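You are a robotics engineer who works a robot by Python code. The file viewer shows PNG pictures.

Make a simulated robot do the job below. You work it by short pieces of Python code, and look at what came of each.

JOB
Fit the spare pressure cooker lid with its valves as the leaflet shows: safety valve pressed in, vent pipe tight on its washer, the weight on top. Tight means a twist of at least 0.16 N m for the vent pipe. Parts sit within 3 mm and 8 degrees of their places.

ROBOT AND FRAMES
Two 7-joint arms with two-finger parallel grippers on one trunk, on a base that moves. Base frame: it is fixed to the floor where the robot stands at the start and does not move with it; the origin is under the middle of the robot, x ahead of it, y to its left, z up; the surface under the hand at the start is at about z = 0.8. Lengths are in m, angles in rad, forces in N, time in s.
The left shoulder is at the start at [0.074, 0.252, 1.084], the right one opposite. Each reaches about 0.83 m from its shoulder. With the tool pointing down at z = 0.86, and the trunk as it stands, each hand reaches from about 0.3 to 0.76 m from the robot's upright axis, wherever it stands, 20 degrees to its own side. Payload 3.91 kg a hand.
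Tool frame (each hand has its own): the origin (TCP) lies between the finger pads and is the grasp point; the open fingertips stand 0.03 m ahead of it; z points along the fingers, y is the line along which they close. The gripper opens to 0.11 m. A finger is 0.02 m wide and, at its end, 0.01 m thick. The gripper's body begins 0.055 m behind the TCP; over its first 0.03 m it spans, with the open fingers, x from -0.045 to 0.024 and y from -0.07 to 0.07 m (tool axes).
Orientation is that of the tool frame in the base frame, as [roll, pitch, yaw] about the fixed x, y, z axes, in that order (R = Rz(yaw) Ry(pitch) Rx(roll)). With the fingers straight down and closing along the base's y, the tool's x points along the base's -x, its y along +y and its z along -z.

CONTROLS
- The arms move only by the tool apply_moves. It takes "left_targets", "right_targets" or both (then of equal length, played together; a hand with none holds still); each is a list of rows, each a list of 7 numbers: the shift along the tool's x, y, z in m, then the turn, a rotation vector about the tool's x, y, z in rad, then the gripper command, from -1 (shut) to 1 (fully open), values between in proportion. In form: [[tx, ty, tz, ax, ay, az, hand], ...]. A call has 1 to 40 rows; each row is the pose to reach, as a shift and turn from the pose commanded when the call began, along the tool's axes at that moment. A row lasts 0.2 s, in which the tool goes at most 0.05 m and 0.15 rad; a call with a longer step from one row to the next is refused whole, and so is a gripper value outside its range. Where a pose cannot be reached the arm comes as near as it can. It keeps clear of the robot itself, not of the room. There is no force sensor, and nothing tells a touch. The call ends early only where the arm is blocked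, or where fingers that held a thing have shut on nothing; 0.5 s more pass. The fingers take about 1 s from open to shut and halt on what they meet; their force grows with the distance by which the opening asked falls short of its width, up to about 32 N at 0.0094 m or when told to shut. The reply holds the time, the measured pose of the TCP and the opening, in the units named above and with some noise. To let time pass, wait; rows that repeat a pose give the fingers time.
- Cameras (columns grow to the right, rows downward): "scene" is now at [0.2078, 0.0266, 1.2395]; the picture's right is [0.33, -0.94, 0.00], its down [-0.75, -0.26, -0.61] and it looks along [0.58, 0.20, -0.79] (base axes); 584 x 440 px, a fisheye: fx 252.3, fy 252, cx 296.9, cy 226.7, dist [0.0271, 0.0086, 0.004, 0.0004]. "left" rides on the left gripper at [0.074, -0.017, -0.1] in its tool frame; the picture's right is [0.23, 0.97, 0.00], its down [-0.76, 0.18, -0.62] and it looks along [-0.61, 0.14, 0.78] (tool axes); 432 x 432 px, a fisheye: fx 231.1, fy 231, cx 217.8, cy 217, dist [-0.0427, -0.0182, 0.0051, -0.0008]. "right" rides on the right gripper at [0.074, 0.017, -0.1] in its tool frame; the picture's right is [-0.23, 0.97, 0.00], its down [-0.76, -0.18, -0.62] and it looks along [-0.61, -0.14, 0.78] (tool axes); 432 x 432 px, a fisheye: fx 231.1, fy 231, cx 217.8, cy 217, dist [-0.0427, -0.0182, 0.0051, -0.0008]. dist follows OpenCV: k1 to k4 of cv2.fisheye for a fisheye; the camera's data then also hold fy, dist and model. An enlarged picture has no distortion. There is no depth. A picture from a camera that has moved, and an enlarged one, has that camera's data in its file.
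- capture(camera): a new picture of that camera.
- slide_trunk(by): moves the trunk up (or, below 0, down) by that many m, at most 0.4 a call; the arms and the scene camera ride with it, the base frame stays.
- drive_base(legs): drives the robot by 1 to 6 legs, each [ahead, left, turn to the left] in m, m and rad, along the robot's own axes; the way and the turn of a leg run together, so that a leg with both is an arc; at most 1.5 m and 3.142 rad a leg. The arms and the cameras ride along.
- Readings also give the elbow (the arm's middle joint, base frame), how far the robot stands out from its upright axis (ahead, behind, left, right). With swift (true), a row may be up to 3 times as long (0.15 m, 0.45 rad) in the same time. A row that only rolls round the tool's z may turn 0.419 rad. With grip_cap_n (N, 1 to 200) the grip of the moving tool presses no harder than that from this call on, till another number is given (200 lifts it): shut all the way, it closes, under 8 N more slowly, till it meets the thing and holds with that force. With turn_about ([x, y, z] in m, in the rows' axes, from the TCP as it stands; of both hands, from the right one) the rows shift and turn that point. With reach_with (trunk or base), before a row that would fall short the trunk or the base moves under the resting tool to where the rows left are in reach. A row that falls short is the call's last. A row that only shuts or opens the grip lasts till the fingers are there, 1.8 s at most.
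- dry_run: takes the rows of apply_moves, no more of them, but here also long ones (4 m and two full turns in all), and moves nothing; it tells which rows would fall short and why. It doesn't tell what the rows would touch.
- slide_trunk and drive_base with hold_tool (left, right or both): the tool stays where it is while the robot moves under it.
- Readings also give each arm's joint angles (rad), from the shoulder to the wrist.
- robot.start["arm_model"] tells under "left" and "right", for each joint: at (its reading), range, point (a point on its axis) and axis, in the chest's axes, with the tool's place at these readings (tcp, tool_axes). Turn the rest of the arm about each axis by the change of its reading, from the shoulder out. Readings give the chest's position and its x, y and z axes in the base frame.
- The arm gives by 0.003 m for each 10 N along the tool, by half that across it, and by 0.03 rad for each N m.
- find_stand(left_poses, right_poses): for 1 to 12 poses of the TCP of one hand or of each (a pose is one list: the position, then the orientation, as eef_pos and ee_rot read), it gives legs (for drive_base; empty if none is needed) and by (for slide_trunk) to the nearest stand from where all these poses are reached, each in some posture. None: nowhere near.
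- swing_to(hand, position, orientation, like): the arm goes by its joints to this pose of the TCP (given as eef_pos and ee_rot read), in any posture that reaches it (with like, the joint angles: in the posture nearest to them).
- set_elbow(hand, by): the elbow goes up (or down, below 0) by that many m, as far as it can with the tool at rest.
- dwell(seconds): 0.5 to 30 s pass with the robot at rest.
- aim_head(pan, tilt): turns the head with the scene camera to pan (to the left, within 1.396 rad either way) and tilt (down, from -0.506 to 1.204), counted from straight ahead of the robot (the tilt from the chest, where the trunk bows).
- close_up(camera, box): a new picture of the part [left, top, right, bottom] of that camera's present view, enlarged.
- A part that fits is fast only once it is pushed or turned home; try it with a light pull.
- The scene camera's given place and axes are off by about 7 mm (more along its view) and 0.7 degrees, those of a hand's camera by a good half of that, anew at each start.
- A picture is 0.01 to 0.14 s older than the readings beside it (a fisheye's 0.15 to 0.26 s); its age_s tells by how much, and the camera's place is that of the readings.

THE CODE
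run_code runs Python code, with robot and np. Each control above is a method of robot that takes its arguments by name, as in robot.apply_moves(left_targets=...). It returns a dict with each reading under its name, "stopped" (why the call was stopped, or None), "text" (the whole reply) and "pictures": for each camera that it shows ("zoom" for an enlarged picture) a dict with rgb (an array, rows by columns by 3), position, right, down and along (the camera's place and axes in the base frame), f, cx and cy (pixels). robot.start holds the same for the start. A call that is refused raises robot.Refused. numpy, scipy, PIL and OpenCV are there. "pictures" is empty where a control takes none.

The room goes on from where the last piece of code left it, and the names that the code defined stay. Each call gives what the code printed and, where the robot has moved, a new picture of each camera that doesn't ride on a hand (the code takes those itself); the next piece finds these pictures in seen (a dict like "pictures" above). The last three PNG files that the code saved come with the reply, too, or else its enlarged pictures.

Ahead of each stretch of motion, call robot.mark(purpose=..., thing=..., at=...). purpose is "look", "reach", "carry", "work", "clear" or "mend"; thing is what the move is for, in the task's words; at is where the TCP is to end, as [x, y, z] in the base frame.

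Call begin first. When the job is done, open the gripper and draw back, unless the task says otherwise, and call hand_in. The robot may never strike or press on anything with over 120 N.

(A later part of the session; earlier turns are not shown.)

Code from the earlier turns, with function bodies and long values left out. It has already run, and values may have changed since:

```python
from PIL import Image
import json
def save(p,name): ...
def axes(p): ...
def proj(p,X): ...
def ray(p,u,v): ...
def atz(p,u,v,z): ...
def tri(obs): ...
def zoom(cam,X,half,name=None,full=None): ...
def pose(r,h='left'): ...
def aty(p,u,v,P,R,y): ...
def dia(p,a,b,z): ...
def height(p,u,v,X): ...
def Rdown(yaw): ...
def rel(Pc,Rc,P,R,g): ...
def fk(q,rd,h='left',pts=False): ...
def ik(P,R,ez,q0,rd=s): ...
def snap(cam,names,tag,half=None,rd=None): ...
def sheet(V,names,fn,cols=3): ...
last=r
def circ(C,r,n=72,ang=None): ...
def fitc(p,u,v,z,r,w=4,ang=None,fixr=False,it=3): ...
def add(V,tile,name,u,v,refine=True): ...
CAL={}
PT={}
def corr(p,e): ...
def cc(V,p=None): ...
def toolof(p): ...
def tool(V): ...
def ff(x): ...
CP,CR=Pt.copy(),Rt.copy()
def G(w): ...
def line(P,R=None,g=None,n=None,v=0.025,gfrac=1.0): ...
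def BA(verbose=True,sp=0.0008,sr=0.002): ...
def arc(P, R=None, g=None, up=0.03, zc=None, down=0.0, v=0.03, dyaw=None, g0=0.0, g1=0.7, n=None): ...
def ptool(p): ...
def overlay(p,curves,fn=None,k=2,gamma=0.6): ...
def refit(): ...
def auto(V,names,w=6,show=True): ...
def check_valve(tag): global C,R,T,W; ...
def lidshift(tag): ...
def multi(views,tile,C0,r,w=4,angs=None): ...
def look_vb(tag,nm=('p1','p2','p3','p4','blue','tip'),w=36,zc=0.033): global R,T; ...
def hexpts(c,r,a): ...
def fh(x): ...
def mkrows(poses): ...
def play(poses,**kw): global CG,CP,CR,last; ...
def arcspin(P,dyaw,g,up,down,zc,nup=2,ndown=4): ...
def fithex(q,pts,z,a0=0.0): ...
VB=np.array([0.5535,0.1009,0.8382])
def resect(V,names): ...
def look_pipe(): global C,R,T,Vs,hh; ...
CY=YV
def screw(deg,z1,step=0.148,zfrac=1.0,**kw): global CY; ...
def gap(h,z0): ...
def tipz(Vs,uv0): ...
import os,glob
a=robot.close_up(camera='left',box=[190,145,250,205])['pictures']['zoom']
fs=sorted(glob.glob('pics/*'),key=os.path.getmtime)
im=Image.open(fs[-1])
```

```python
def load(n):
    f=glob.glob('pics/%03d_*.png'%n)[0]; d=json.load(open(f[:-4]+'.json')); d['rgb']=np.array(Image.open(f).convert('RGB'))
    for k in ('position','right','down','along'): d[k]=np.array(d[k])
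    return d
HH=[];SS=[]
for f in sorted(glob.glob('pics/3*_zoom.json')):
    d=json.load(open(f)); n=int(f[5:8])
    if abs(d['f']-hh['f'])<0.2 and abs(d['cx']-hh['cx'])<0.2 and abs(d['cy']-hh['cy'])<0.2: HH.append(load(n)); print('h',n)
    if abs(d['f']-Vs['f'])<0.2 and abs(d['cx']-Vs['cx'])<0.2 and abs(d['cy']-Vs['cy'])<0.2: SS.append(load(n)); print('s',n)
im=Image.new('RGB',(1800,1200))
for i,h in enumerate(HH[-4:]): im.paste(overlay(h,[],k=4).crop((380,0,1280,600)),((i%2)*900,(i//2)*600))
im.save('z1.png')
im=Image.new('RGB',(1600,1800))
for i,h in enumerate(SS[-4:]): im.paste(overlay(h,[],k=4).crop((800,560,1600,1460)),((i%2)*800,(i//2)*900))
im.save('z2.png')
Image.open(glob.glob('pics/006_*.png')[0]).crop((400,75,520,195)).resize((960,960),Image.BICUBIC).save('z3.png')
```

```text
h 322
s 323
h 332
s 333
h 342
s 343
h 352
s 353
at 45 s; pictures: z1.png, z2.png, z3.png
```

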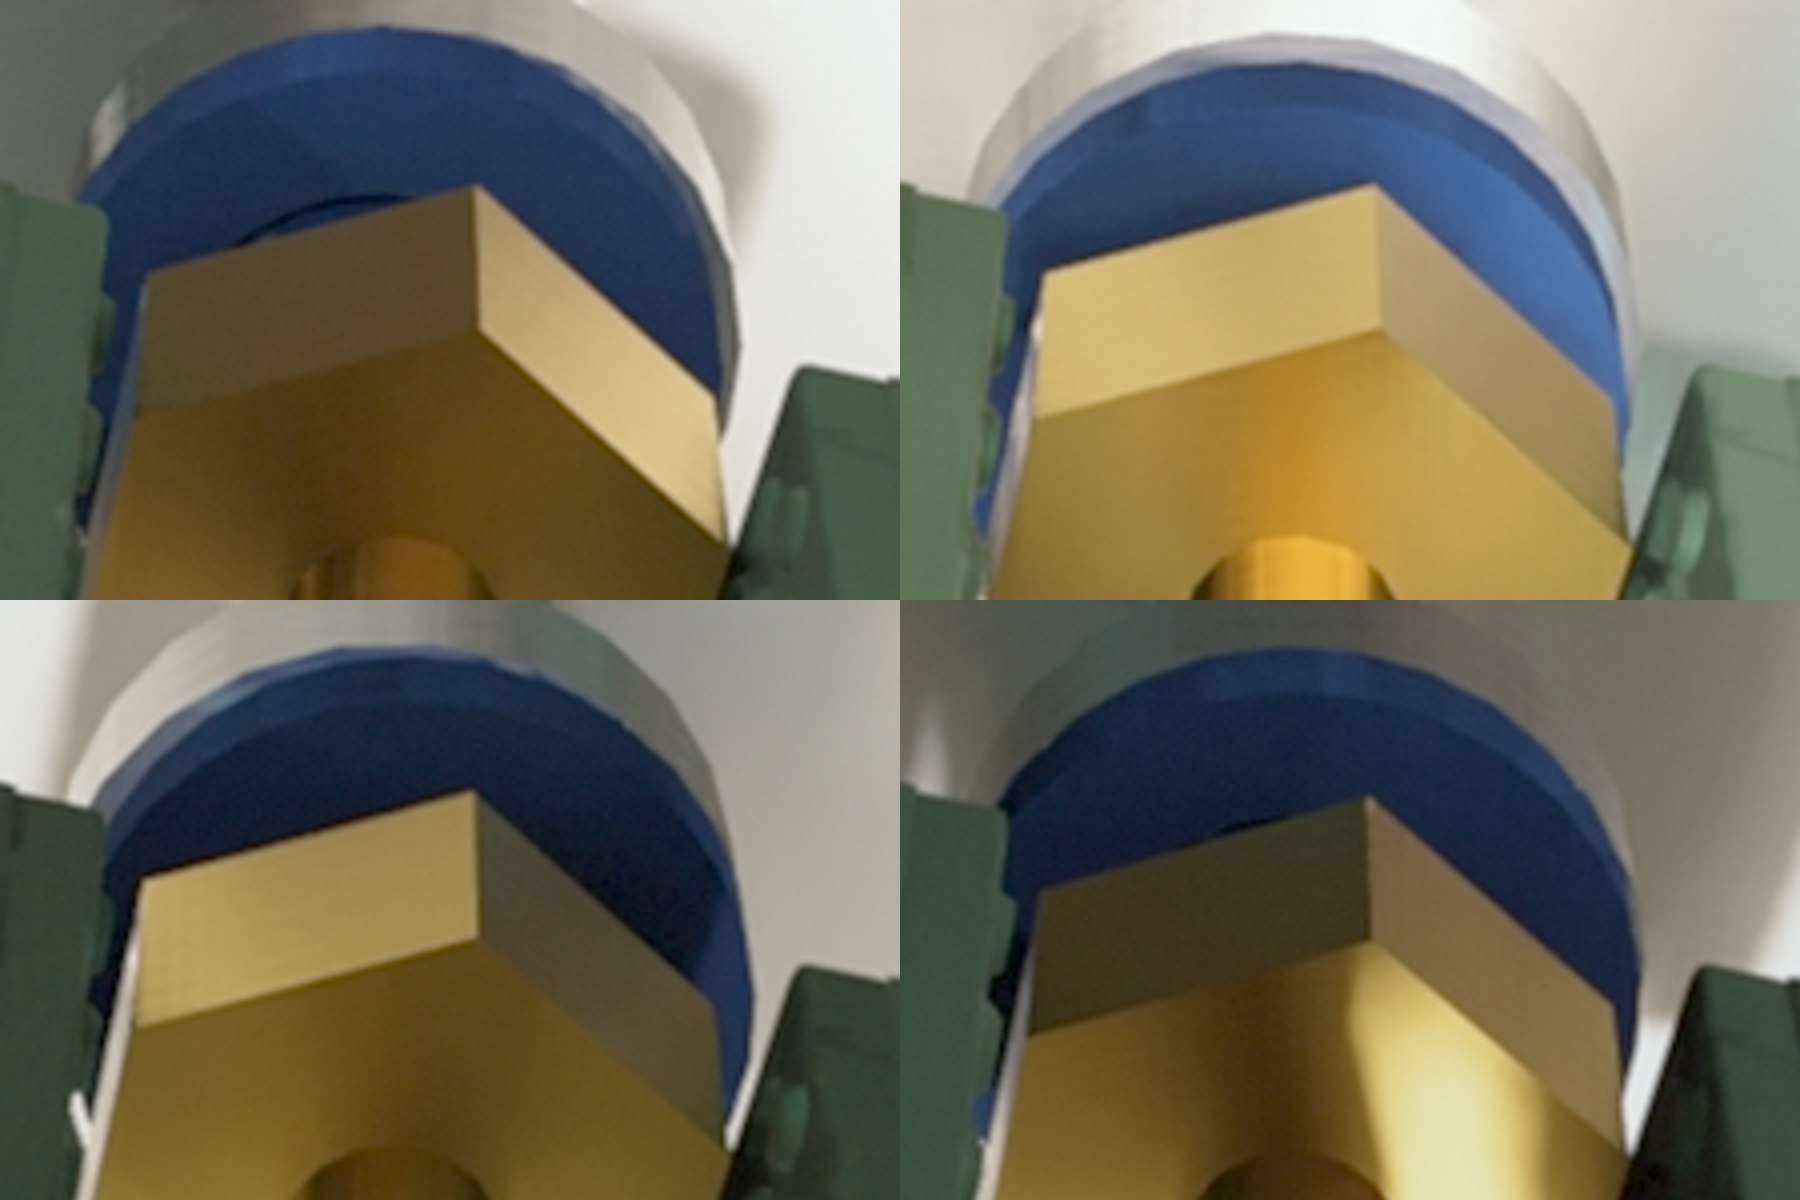

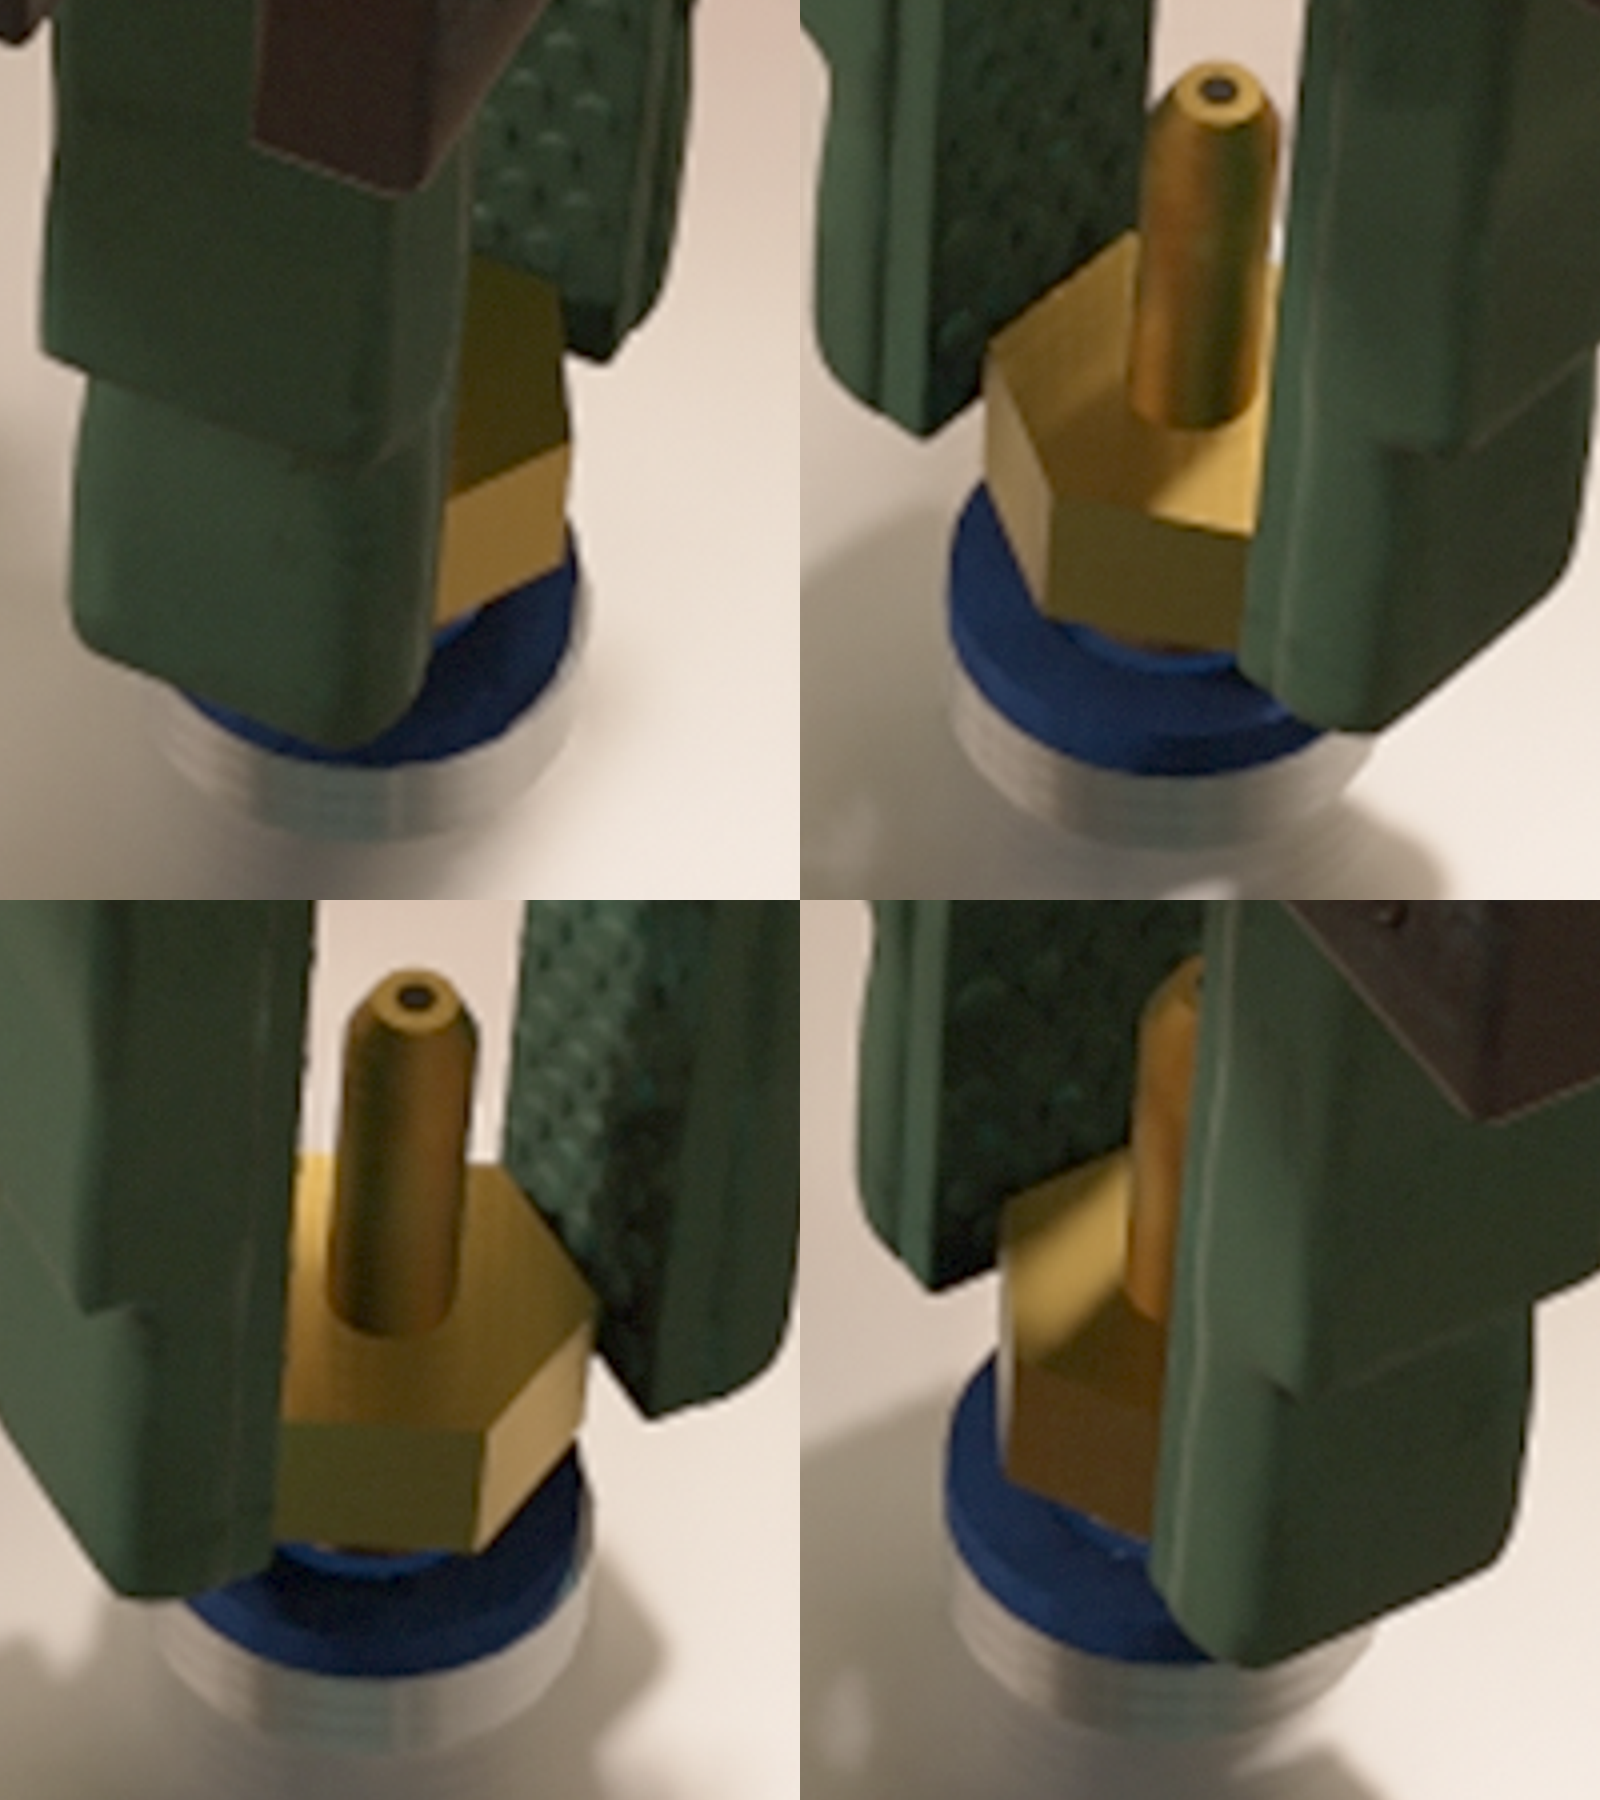

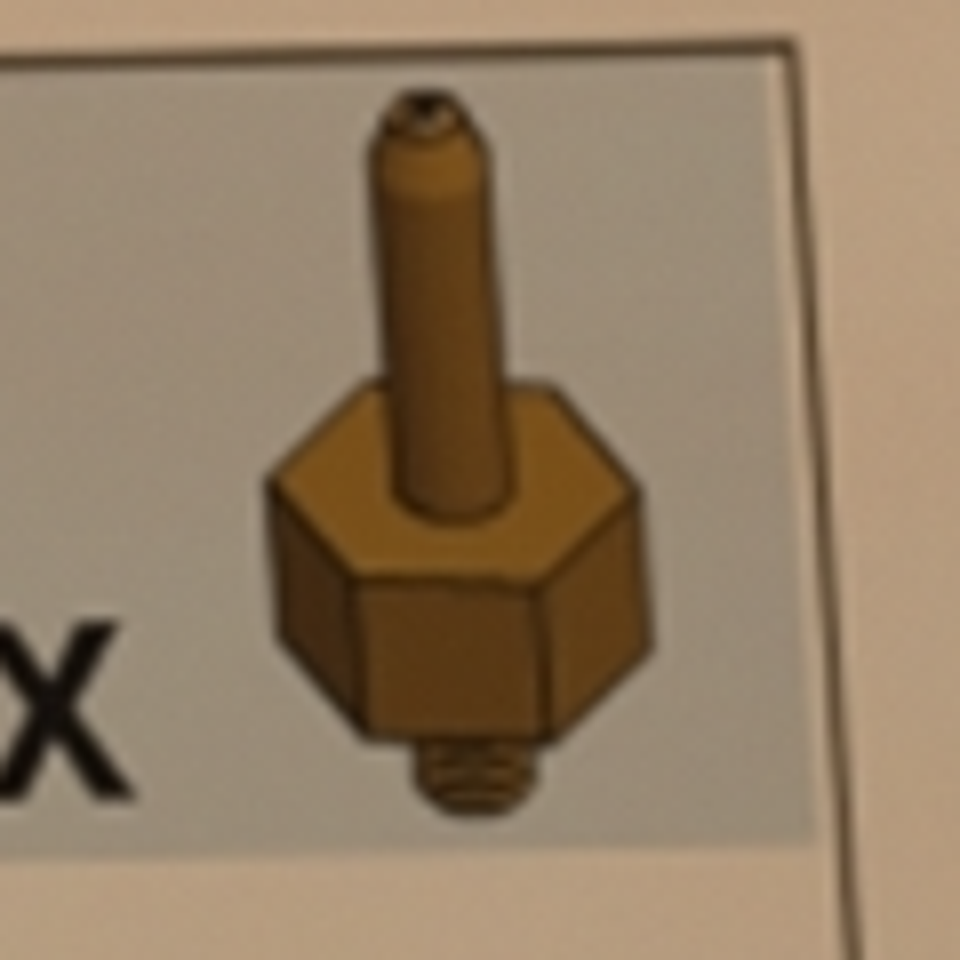

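```python
play([(np.array([CP[0],CP[1],z]),CR,-1) for z in (0.8755,0.8775)])
look_pipe(); print(gap(hh,0.0415))
HH.append(hh); SS.append(Vs)
def cmp2(i=-2,j=-1):
    im=Image.new('RGB',(1800,1500))
    for k,h in enumerate((HH[i],HH[j])): im.paste(overlay(h,[],k=4).crop((380,0,1280,600)),(k*900,0))
    for k,h in enumerate((SS[i],SS[j])): im.paste(overlay(h,[],k=4).crop((750,560,1650,1460)),(k*900,600))
    im.save('z3.png')
cmp2()
```

```text
t 45.5 stopped None cmd [0.5532 0.1004 0.8775] err [ 0.0004  0.0011 -0.0014] rot err [-0.0003 -0.0025  0.0001] open 0.024 q [2.03, 0.424, -1.504, 1.532, -1.648, 1.599, -2.82]
l21 ['p1', 'p2', 'p3'] [ 0.1  0.1 -0.1  0.  -0.  -0.1]
T [0.5534 0.1013 0.8758] [ 0.0002  0.0008 -0.0017] [-0.0021 -0.0014  0.001 ]
tip (array([192.3886, 269.3071]), np.float64(0.0025173307716405114), 0.023477739683537193, array([-0.0013,  0.0001, -0.0023])) world [0.5544 0.1004 0.8781]
(np.float64(4.02), 0.2501358251336208, array([-0.0001, -0.0002,  0.0415]))
at 46 s; pictures: scene, z1.png, z2.png, z3.png
```

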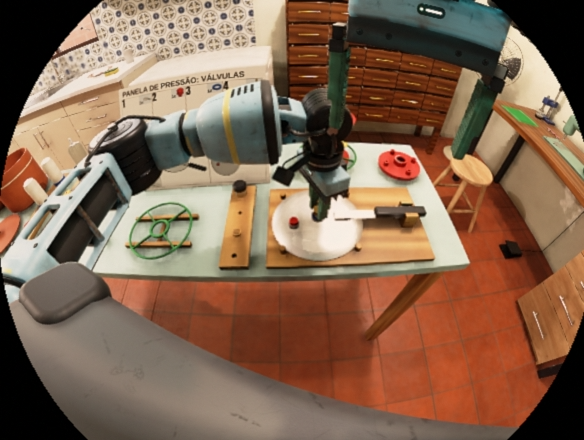

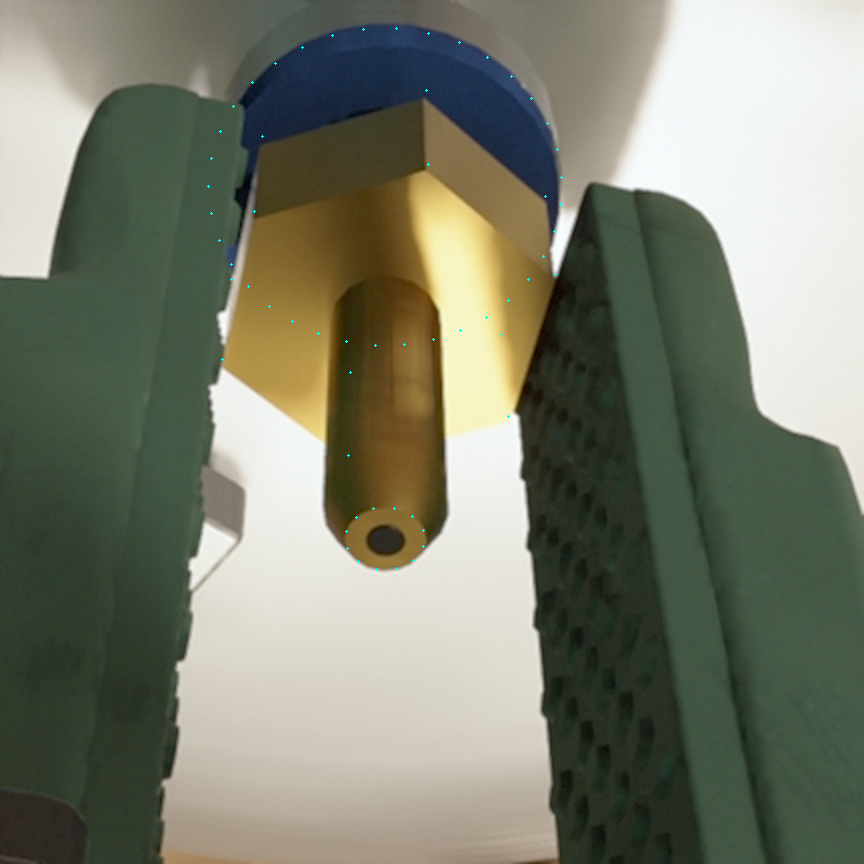

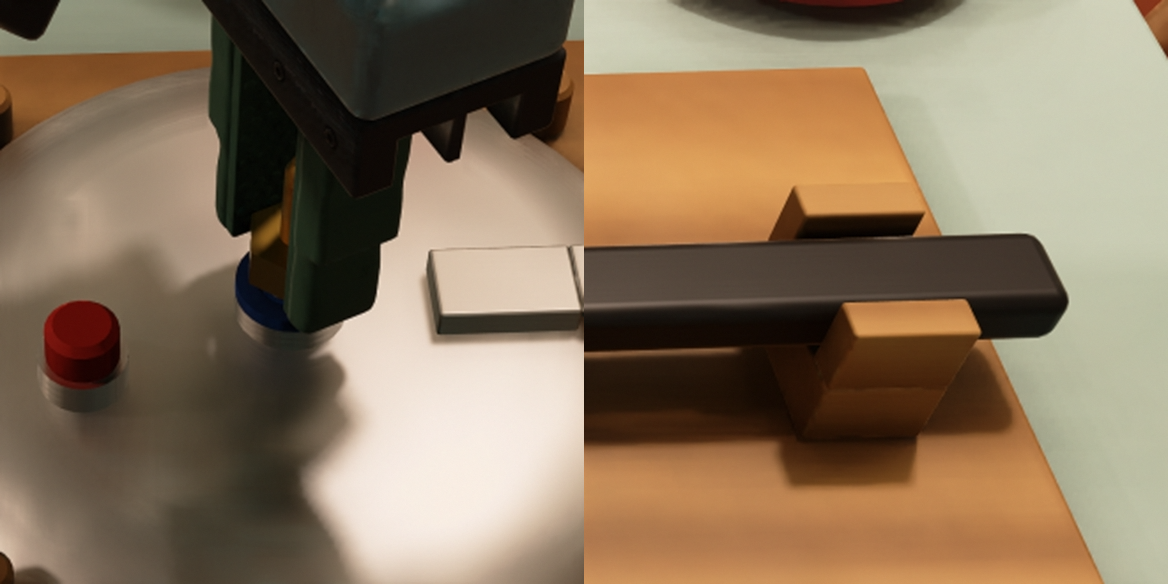

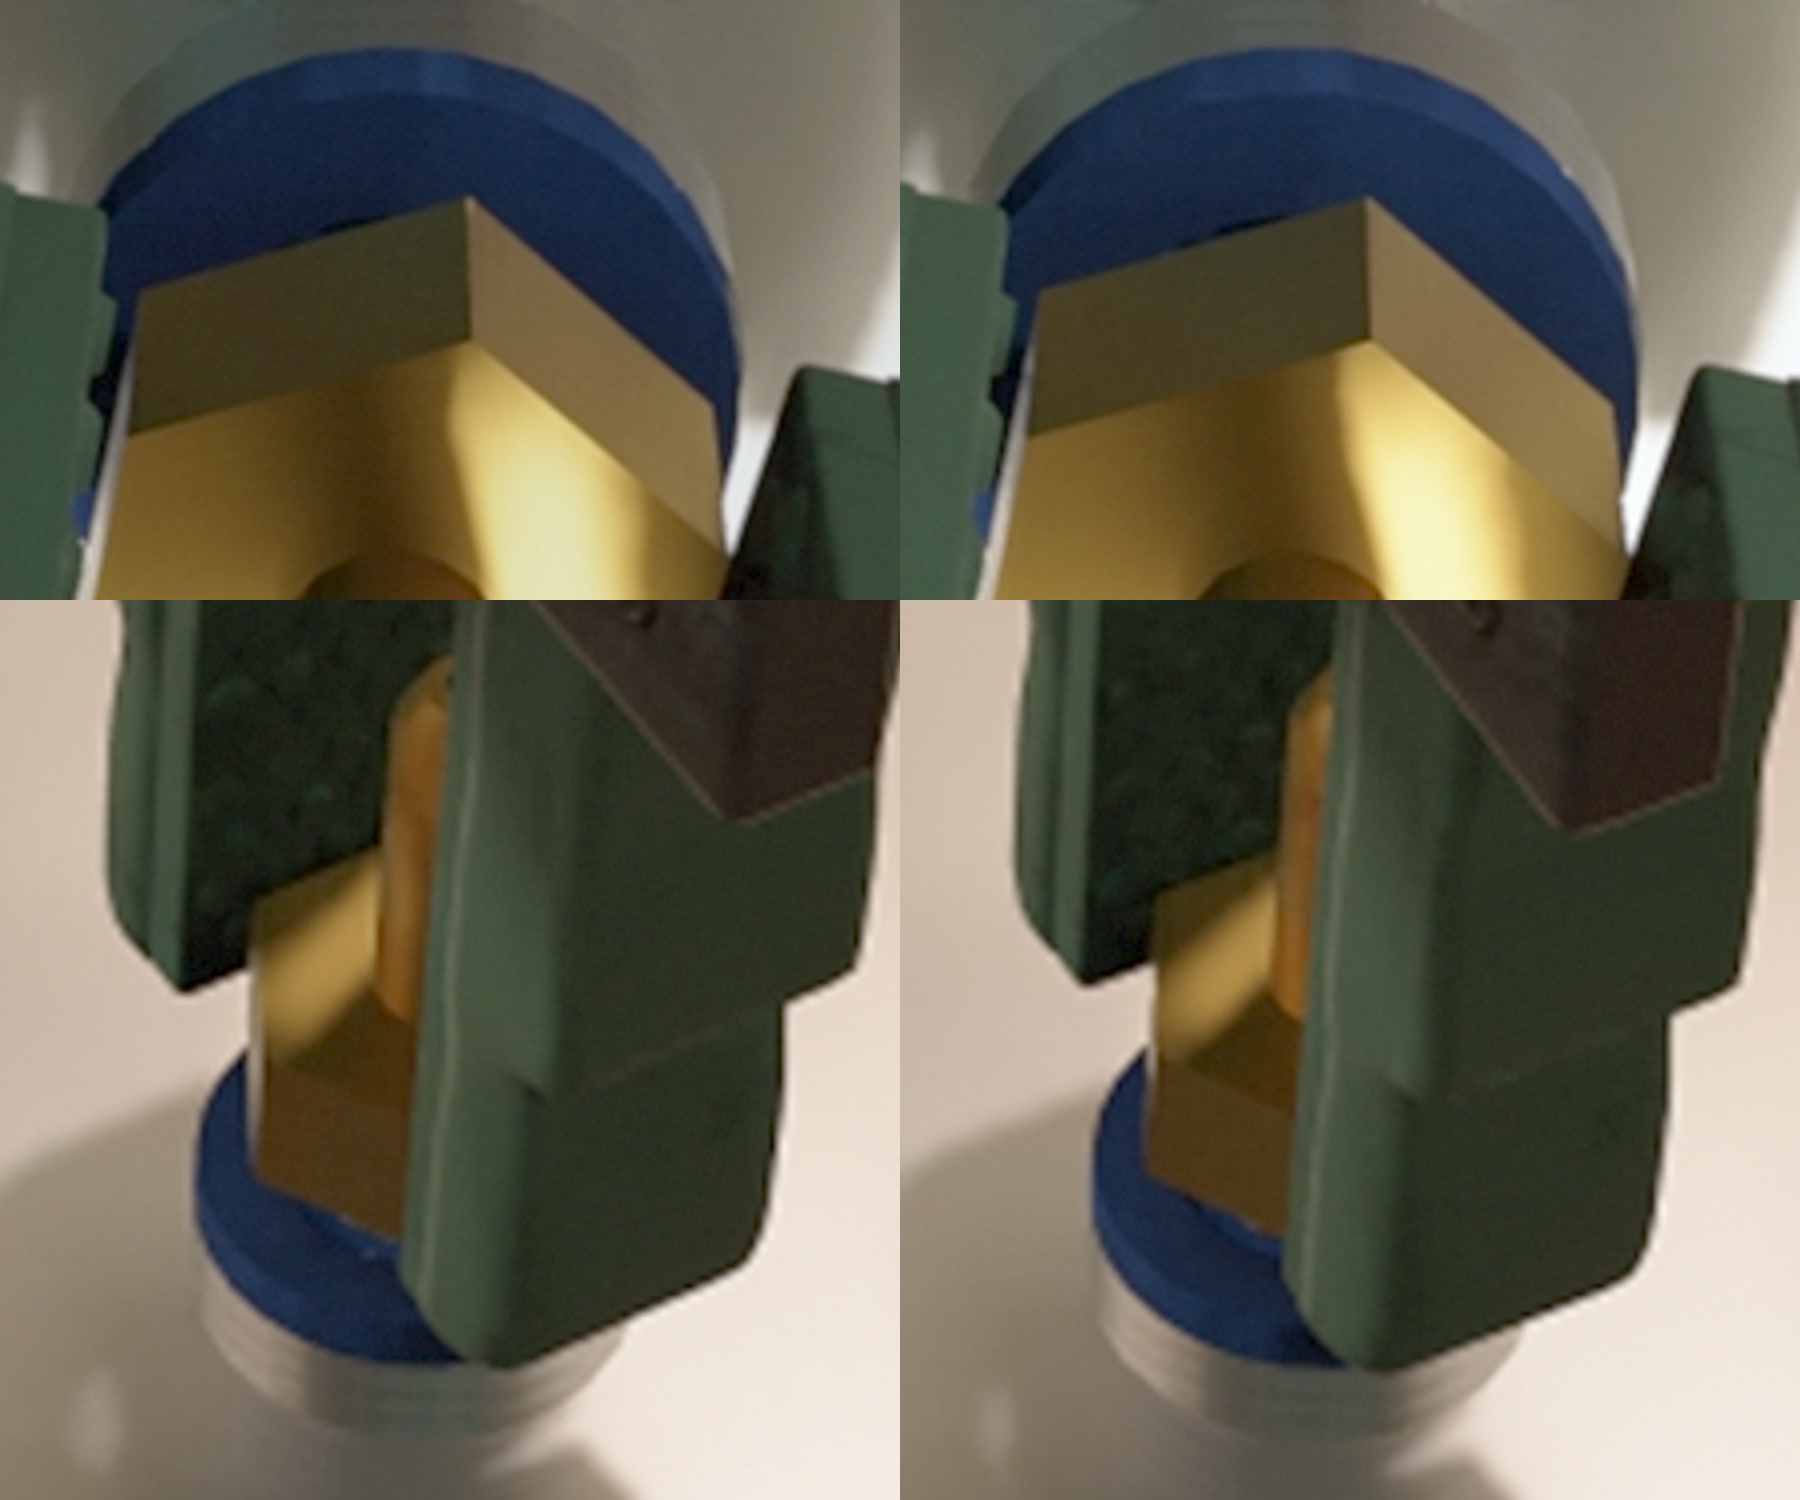

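```python
play([(np.array([CP[0],CP[1],z]),CR,-1) for z in (0.8788,0.879)])
look_pipe(); print(gap(hh,0.0415))
HH.append(hh); SS.append(Vs); cmp2()
```

```text
t 46.2 stopped None cmd [0.5532 0.1004 0.879 ] err [-0.0003 -0.0002 -0.0006] rot err [ 0.0004 -0.0047 -0.0009] open 0.024 q [2.033, 0.424, -1.504, 1.538, -1.648, 1.602, -2.817]
l22 ['p1', 'p2', 'p3'] [ 0.  -0.3  0.2  0.2 -0.2  0.1]
T [0.5536 0.1014 0.8778] [ 0.0003  0.001  -0.0012] [-0.0007 -0.0037  0.0006]
tip (array([194.1125, 263.5905]), np.float64(0.002325131046584429), 0.5208560624089025, array([-0.0003,  0.0001, -0.0023])) world [0.5539 0.1012 0.88  ]
(np.float64(4.11), 0.23418194710923446, array([-0.0001, -0.0002,  0.0415]))
at 46 s; pictures: scene, z1.png, z2.png, z3.png
```

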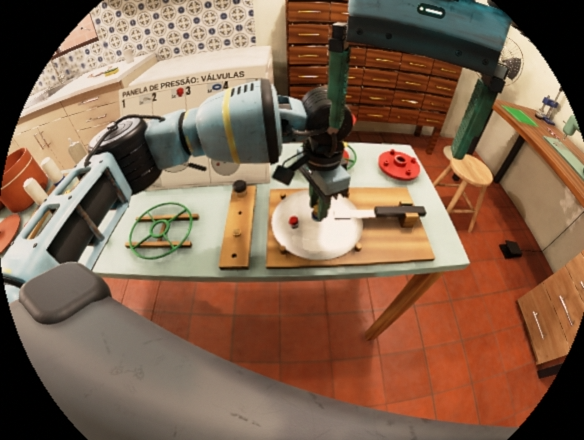

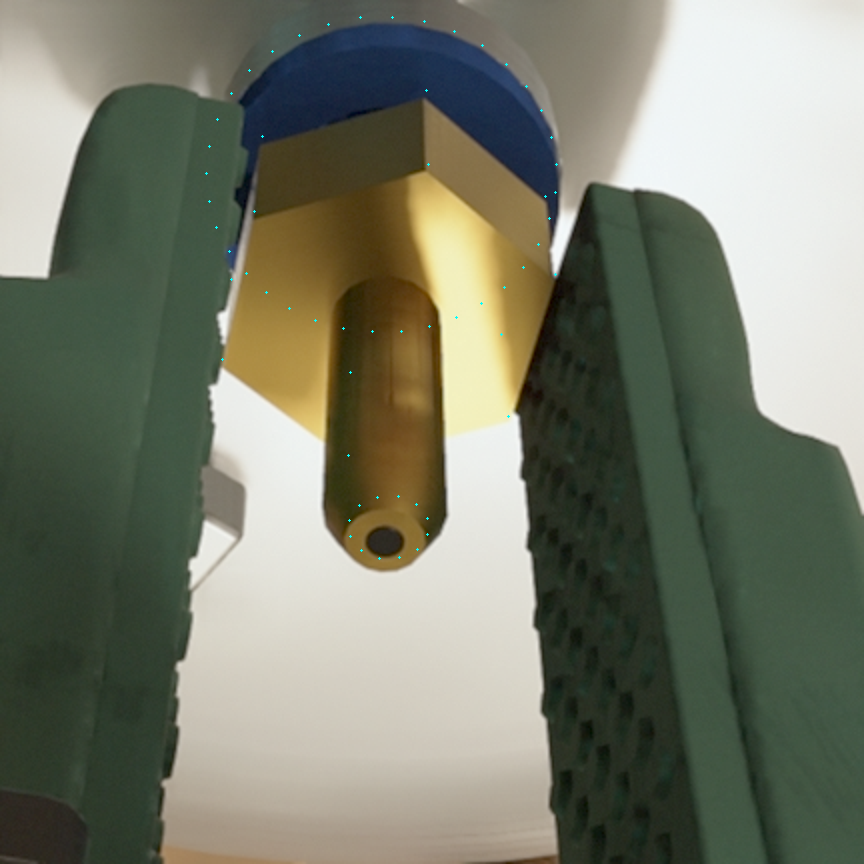

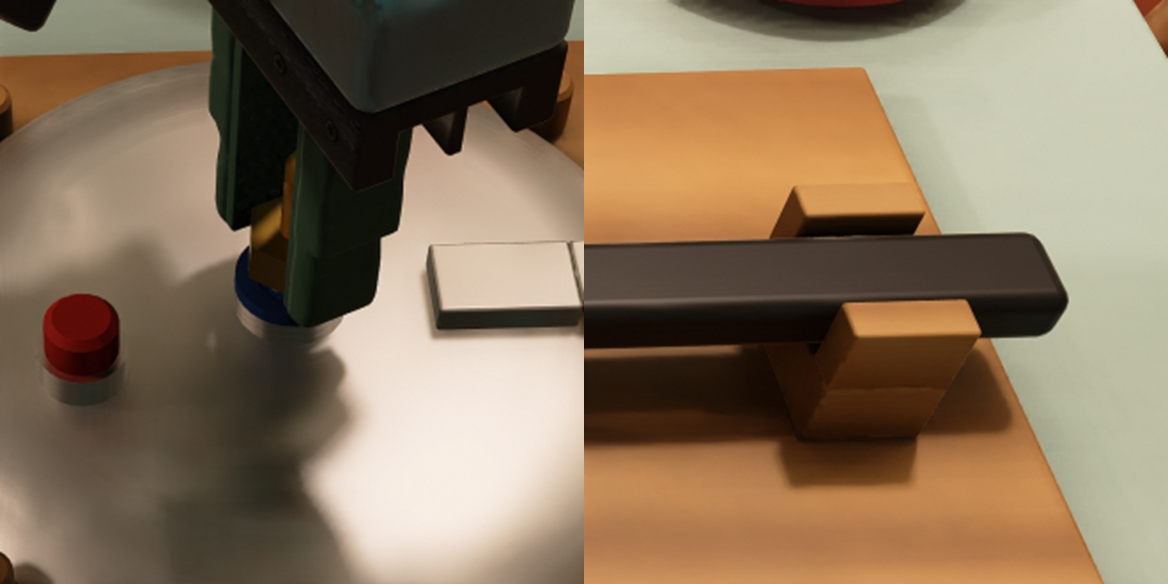

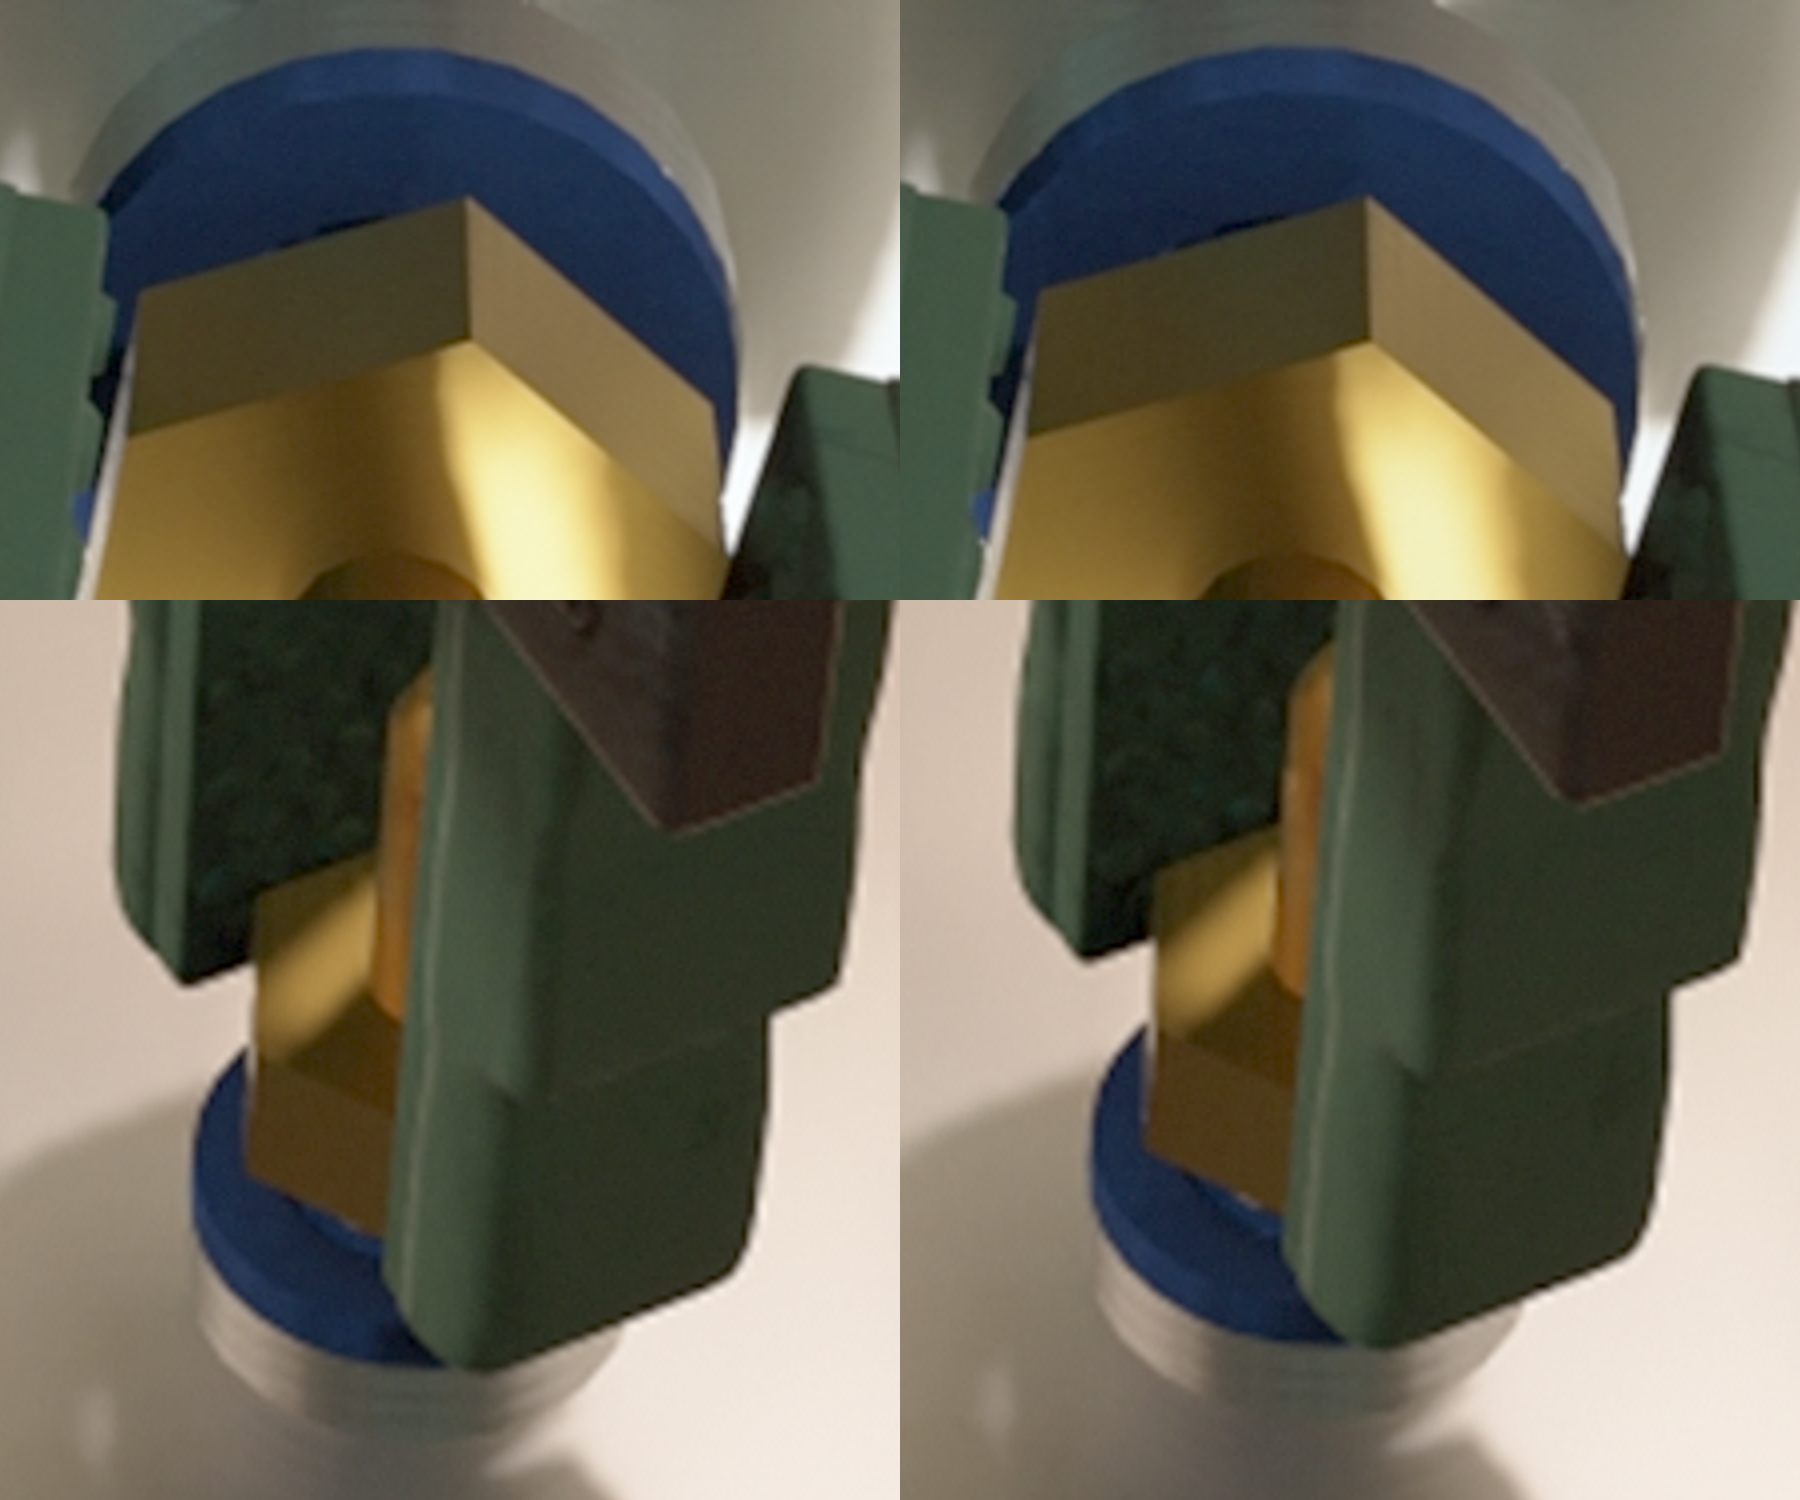

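```python
def roll(deg,step=0.4,g=None):
    d=np.radians(deg); n=int(np.ceil(abs(d)/step))+1; w=np.ones(n); w[0]=w[-1]=0.5; fr=np.cumsum(w)/w.sum()
    return [Rdown(CY+d*f) for f in fr]
AXO=np.zeros(3); AX=np.array([0.5535,0.1001,0])
def regrip(z,deg=300,**kw):
    global CY
    P=np.array([AX[0],AX[1],z]); go=G(0.034)
    Rs=roll(deg)
    r=play([(CP.copy(),CR,go),(P,Rdown(CY+0.1),go)]+[(P,R_,go) for R_ in Rs]+[(P,Rs[-1],-1)],**kw); CY+=np.radians(deg); print('yaw',np.degrees(CY))
robot.mark(purpose='work',thing='vent pipe',at=[0.5535,0.1001,0.876])
play([(np.array([CP[0],CP[1],z]),CR,-1) for z in (0.877,0.8753)])
regrip(0.8763,grip_cap_n=14)
look_pipe(); print(gap(hh,0.0415))
HH.append(hh); SS.append(Vs); cmp2(0,-1)
```

```text
t 46.9 stopped None cmd [0.5532 0.1004 0.8753] err [ 0.0009 -0.0008  0.0008] rot err [-0.0054 -0.0031 -0.0019] open 0.024 q [2.028, 0.428, -1.503, 1.538, -1.649, 1.595, -2.819]
t 52.1 stopped None cmd [0.5535 0.1001 0.8763] err [ 0.0005  0.     -0.0005] rot err [ 0.0015 -0.0021  0.0003] open 0.024 q [1.906, 0.405, -1.325, 1.529, -1.768, 1.723, 2.396]
yaw 255.10000000000005
l23 ['p1', 'p3', 'p4'] [ 0. -0. -0.  0.  0.  0.]
T [0.5532 0.1005 0.8767] [-0.0003  0.0004  0.0004] [-0.0012 -0.0014 -0.0005]
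tip (array([192.9469, 263.3596]), np.float64(0.0024918184645573356), 0.23047248682839366, array([-0.0003, -0.0001, -0.0023])) world [0.553  0.1003 0.879 ]
(np.float64(3.89), 0.24593438582582516, array([ 0.0003, -0.0004,  0.0415]))
at 52 s; pictures: scene, z1.png, z2.png, z3.png
```

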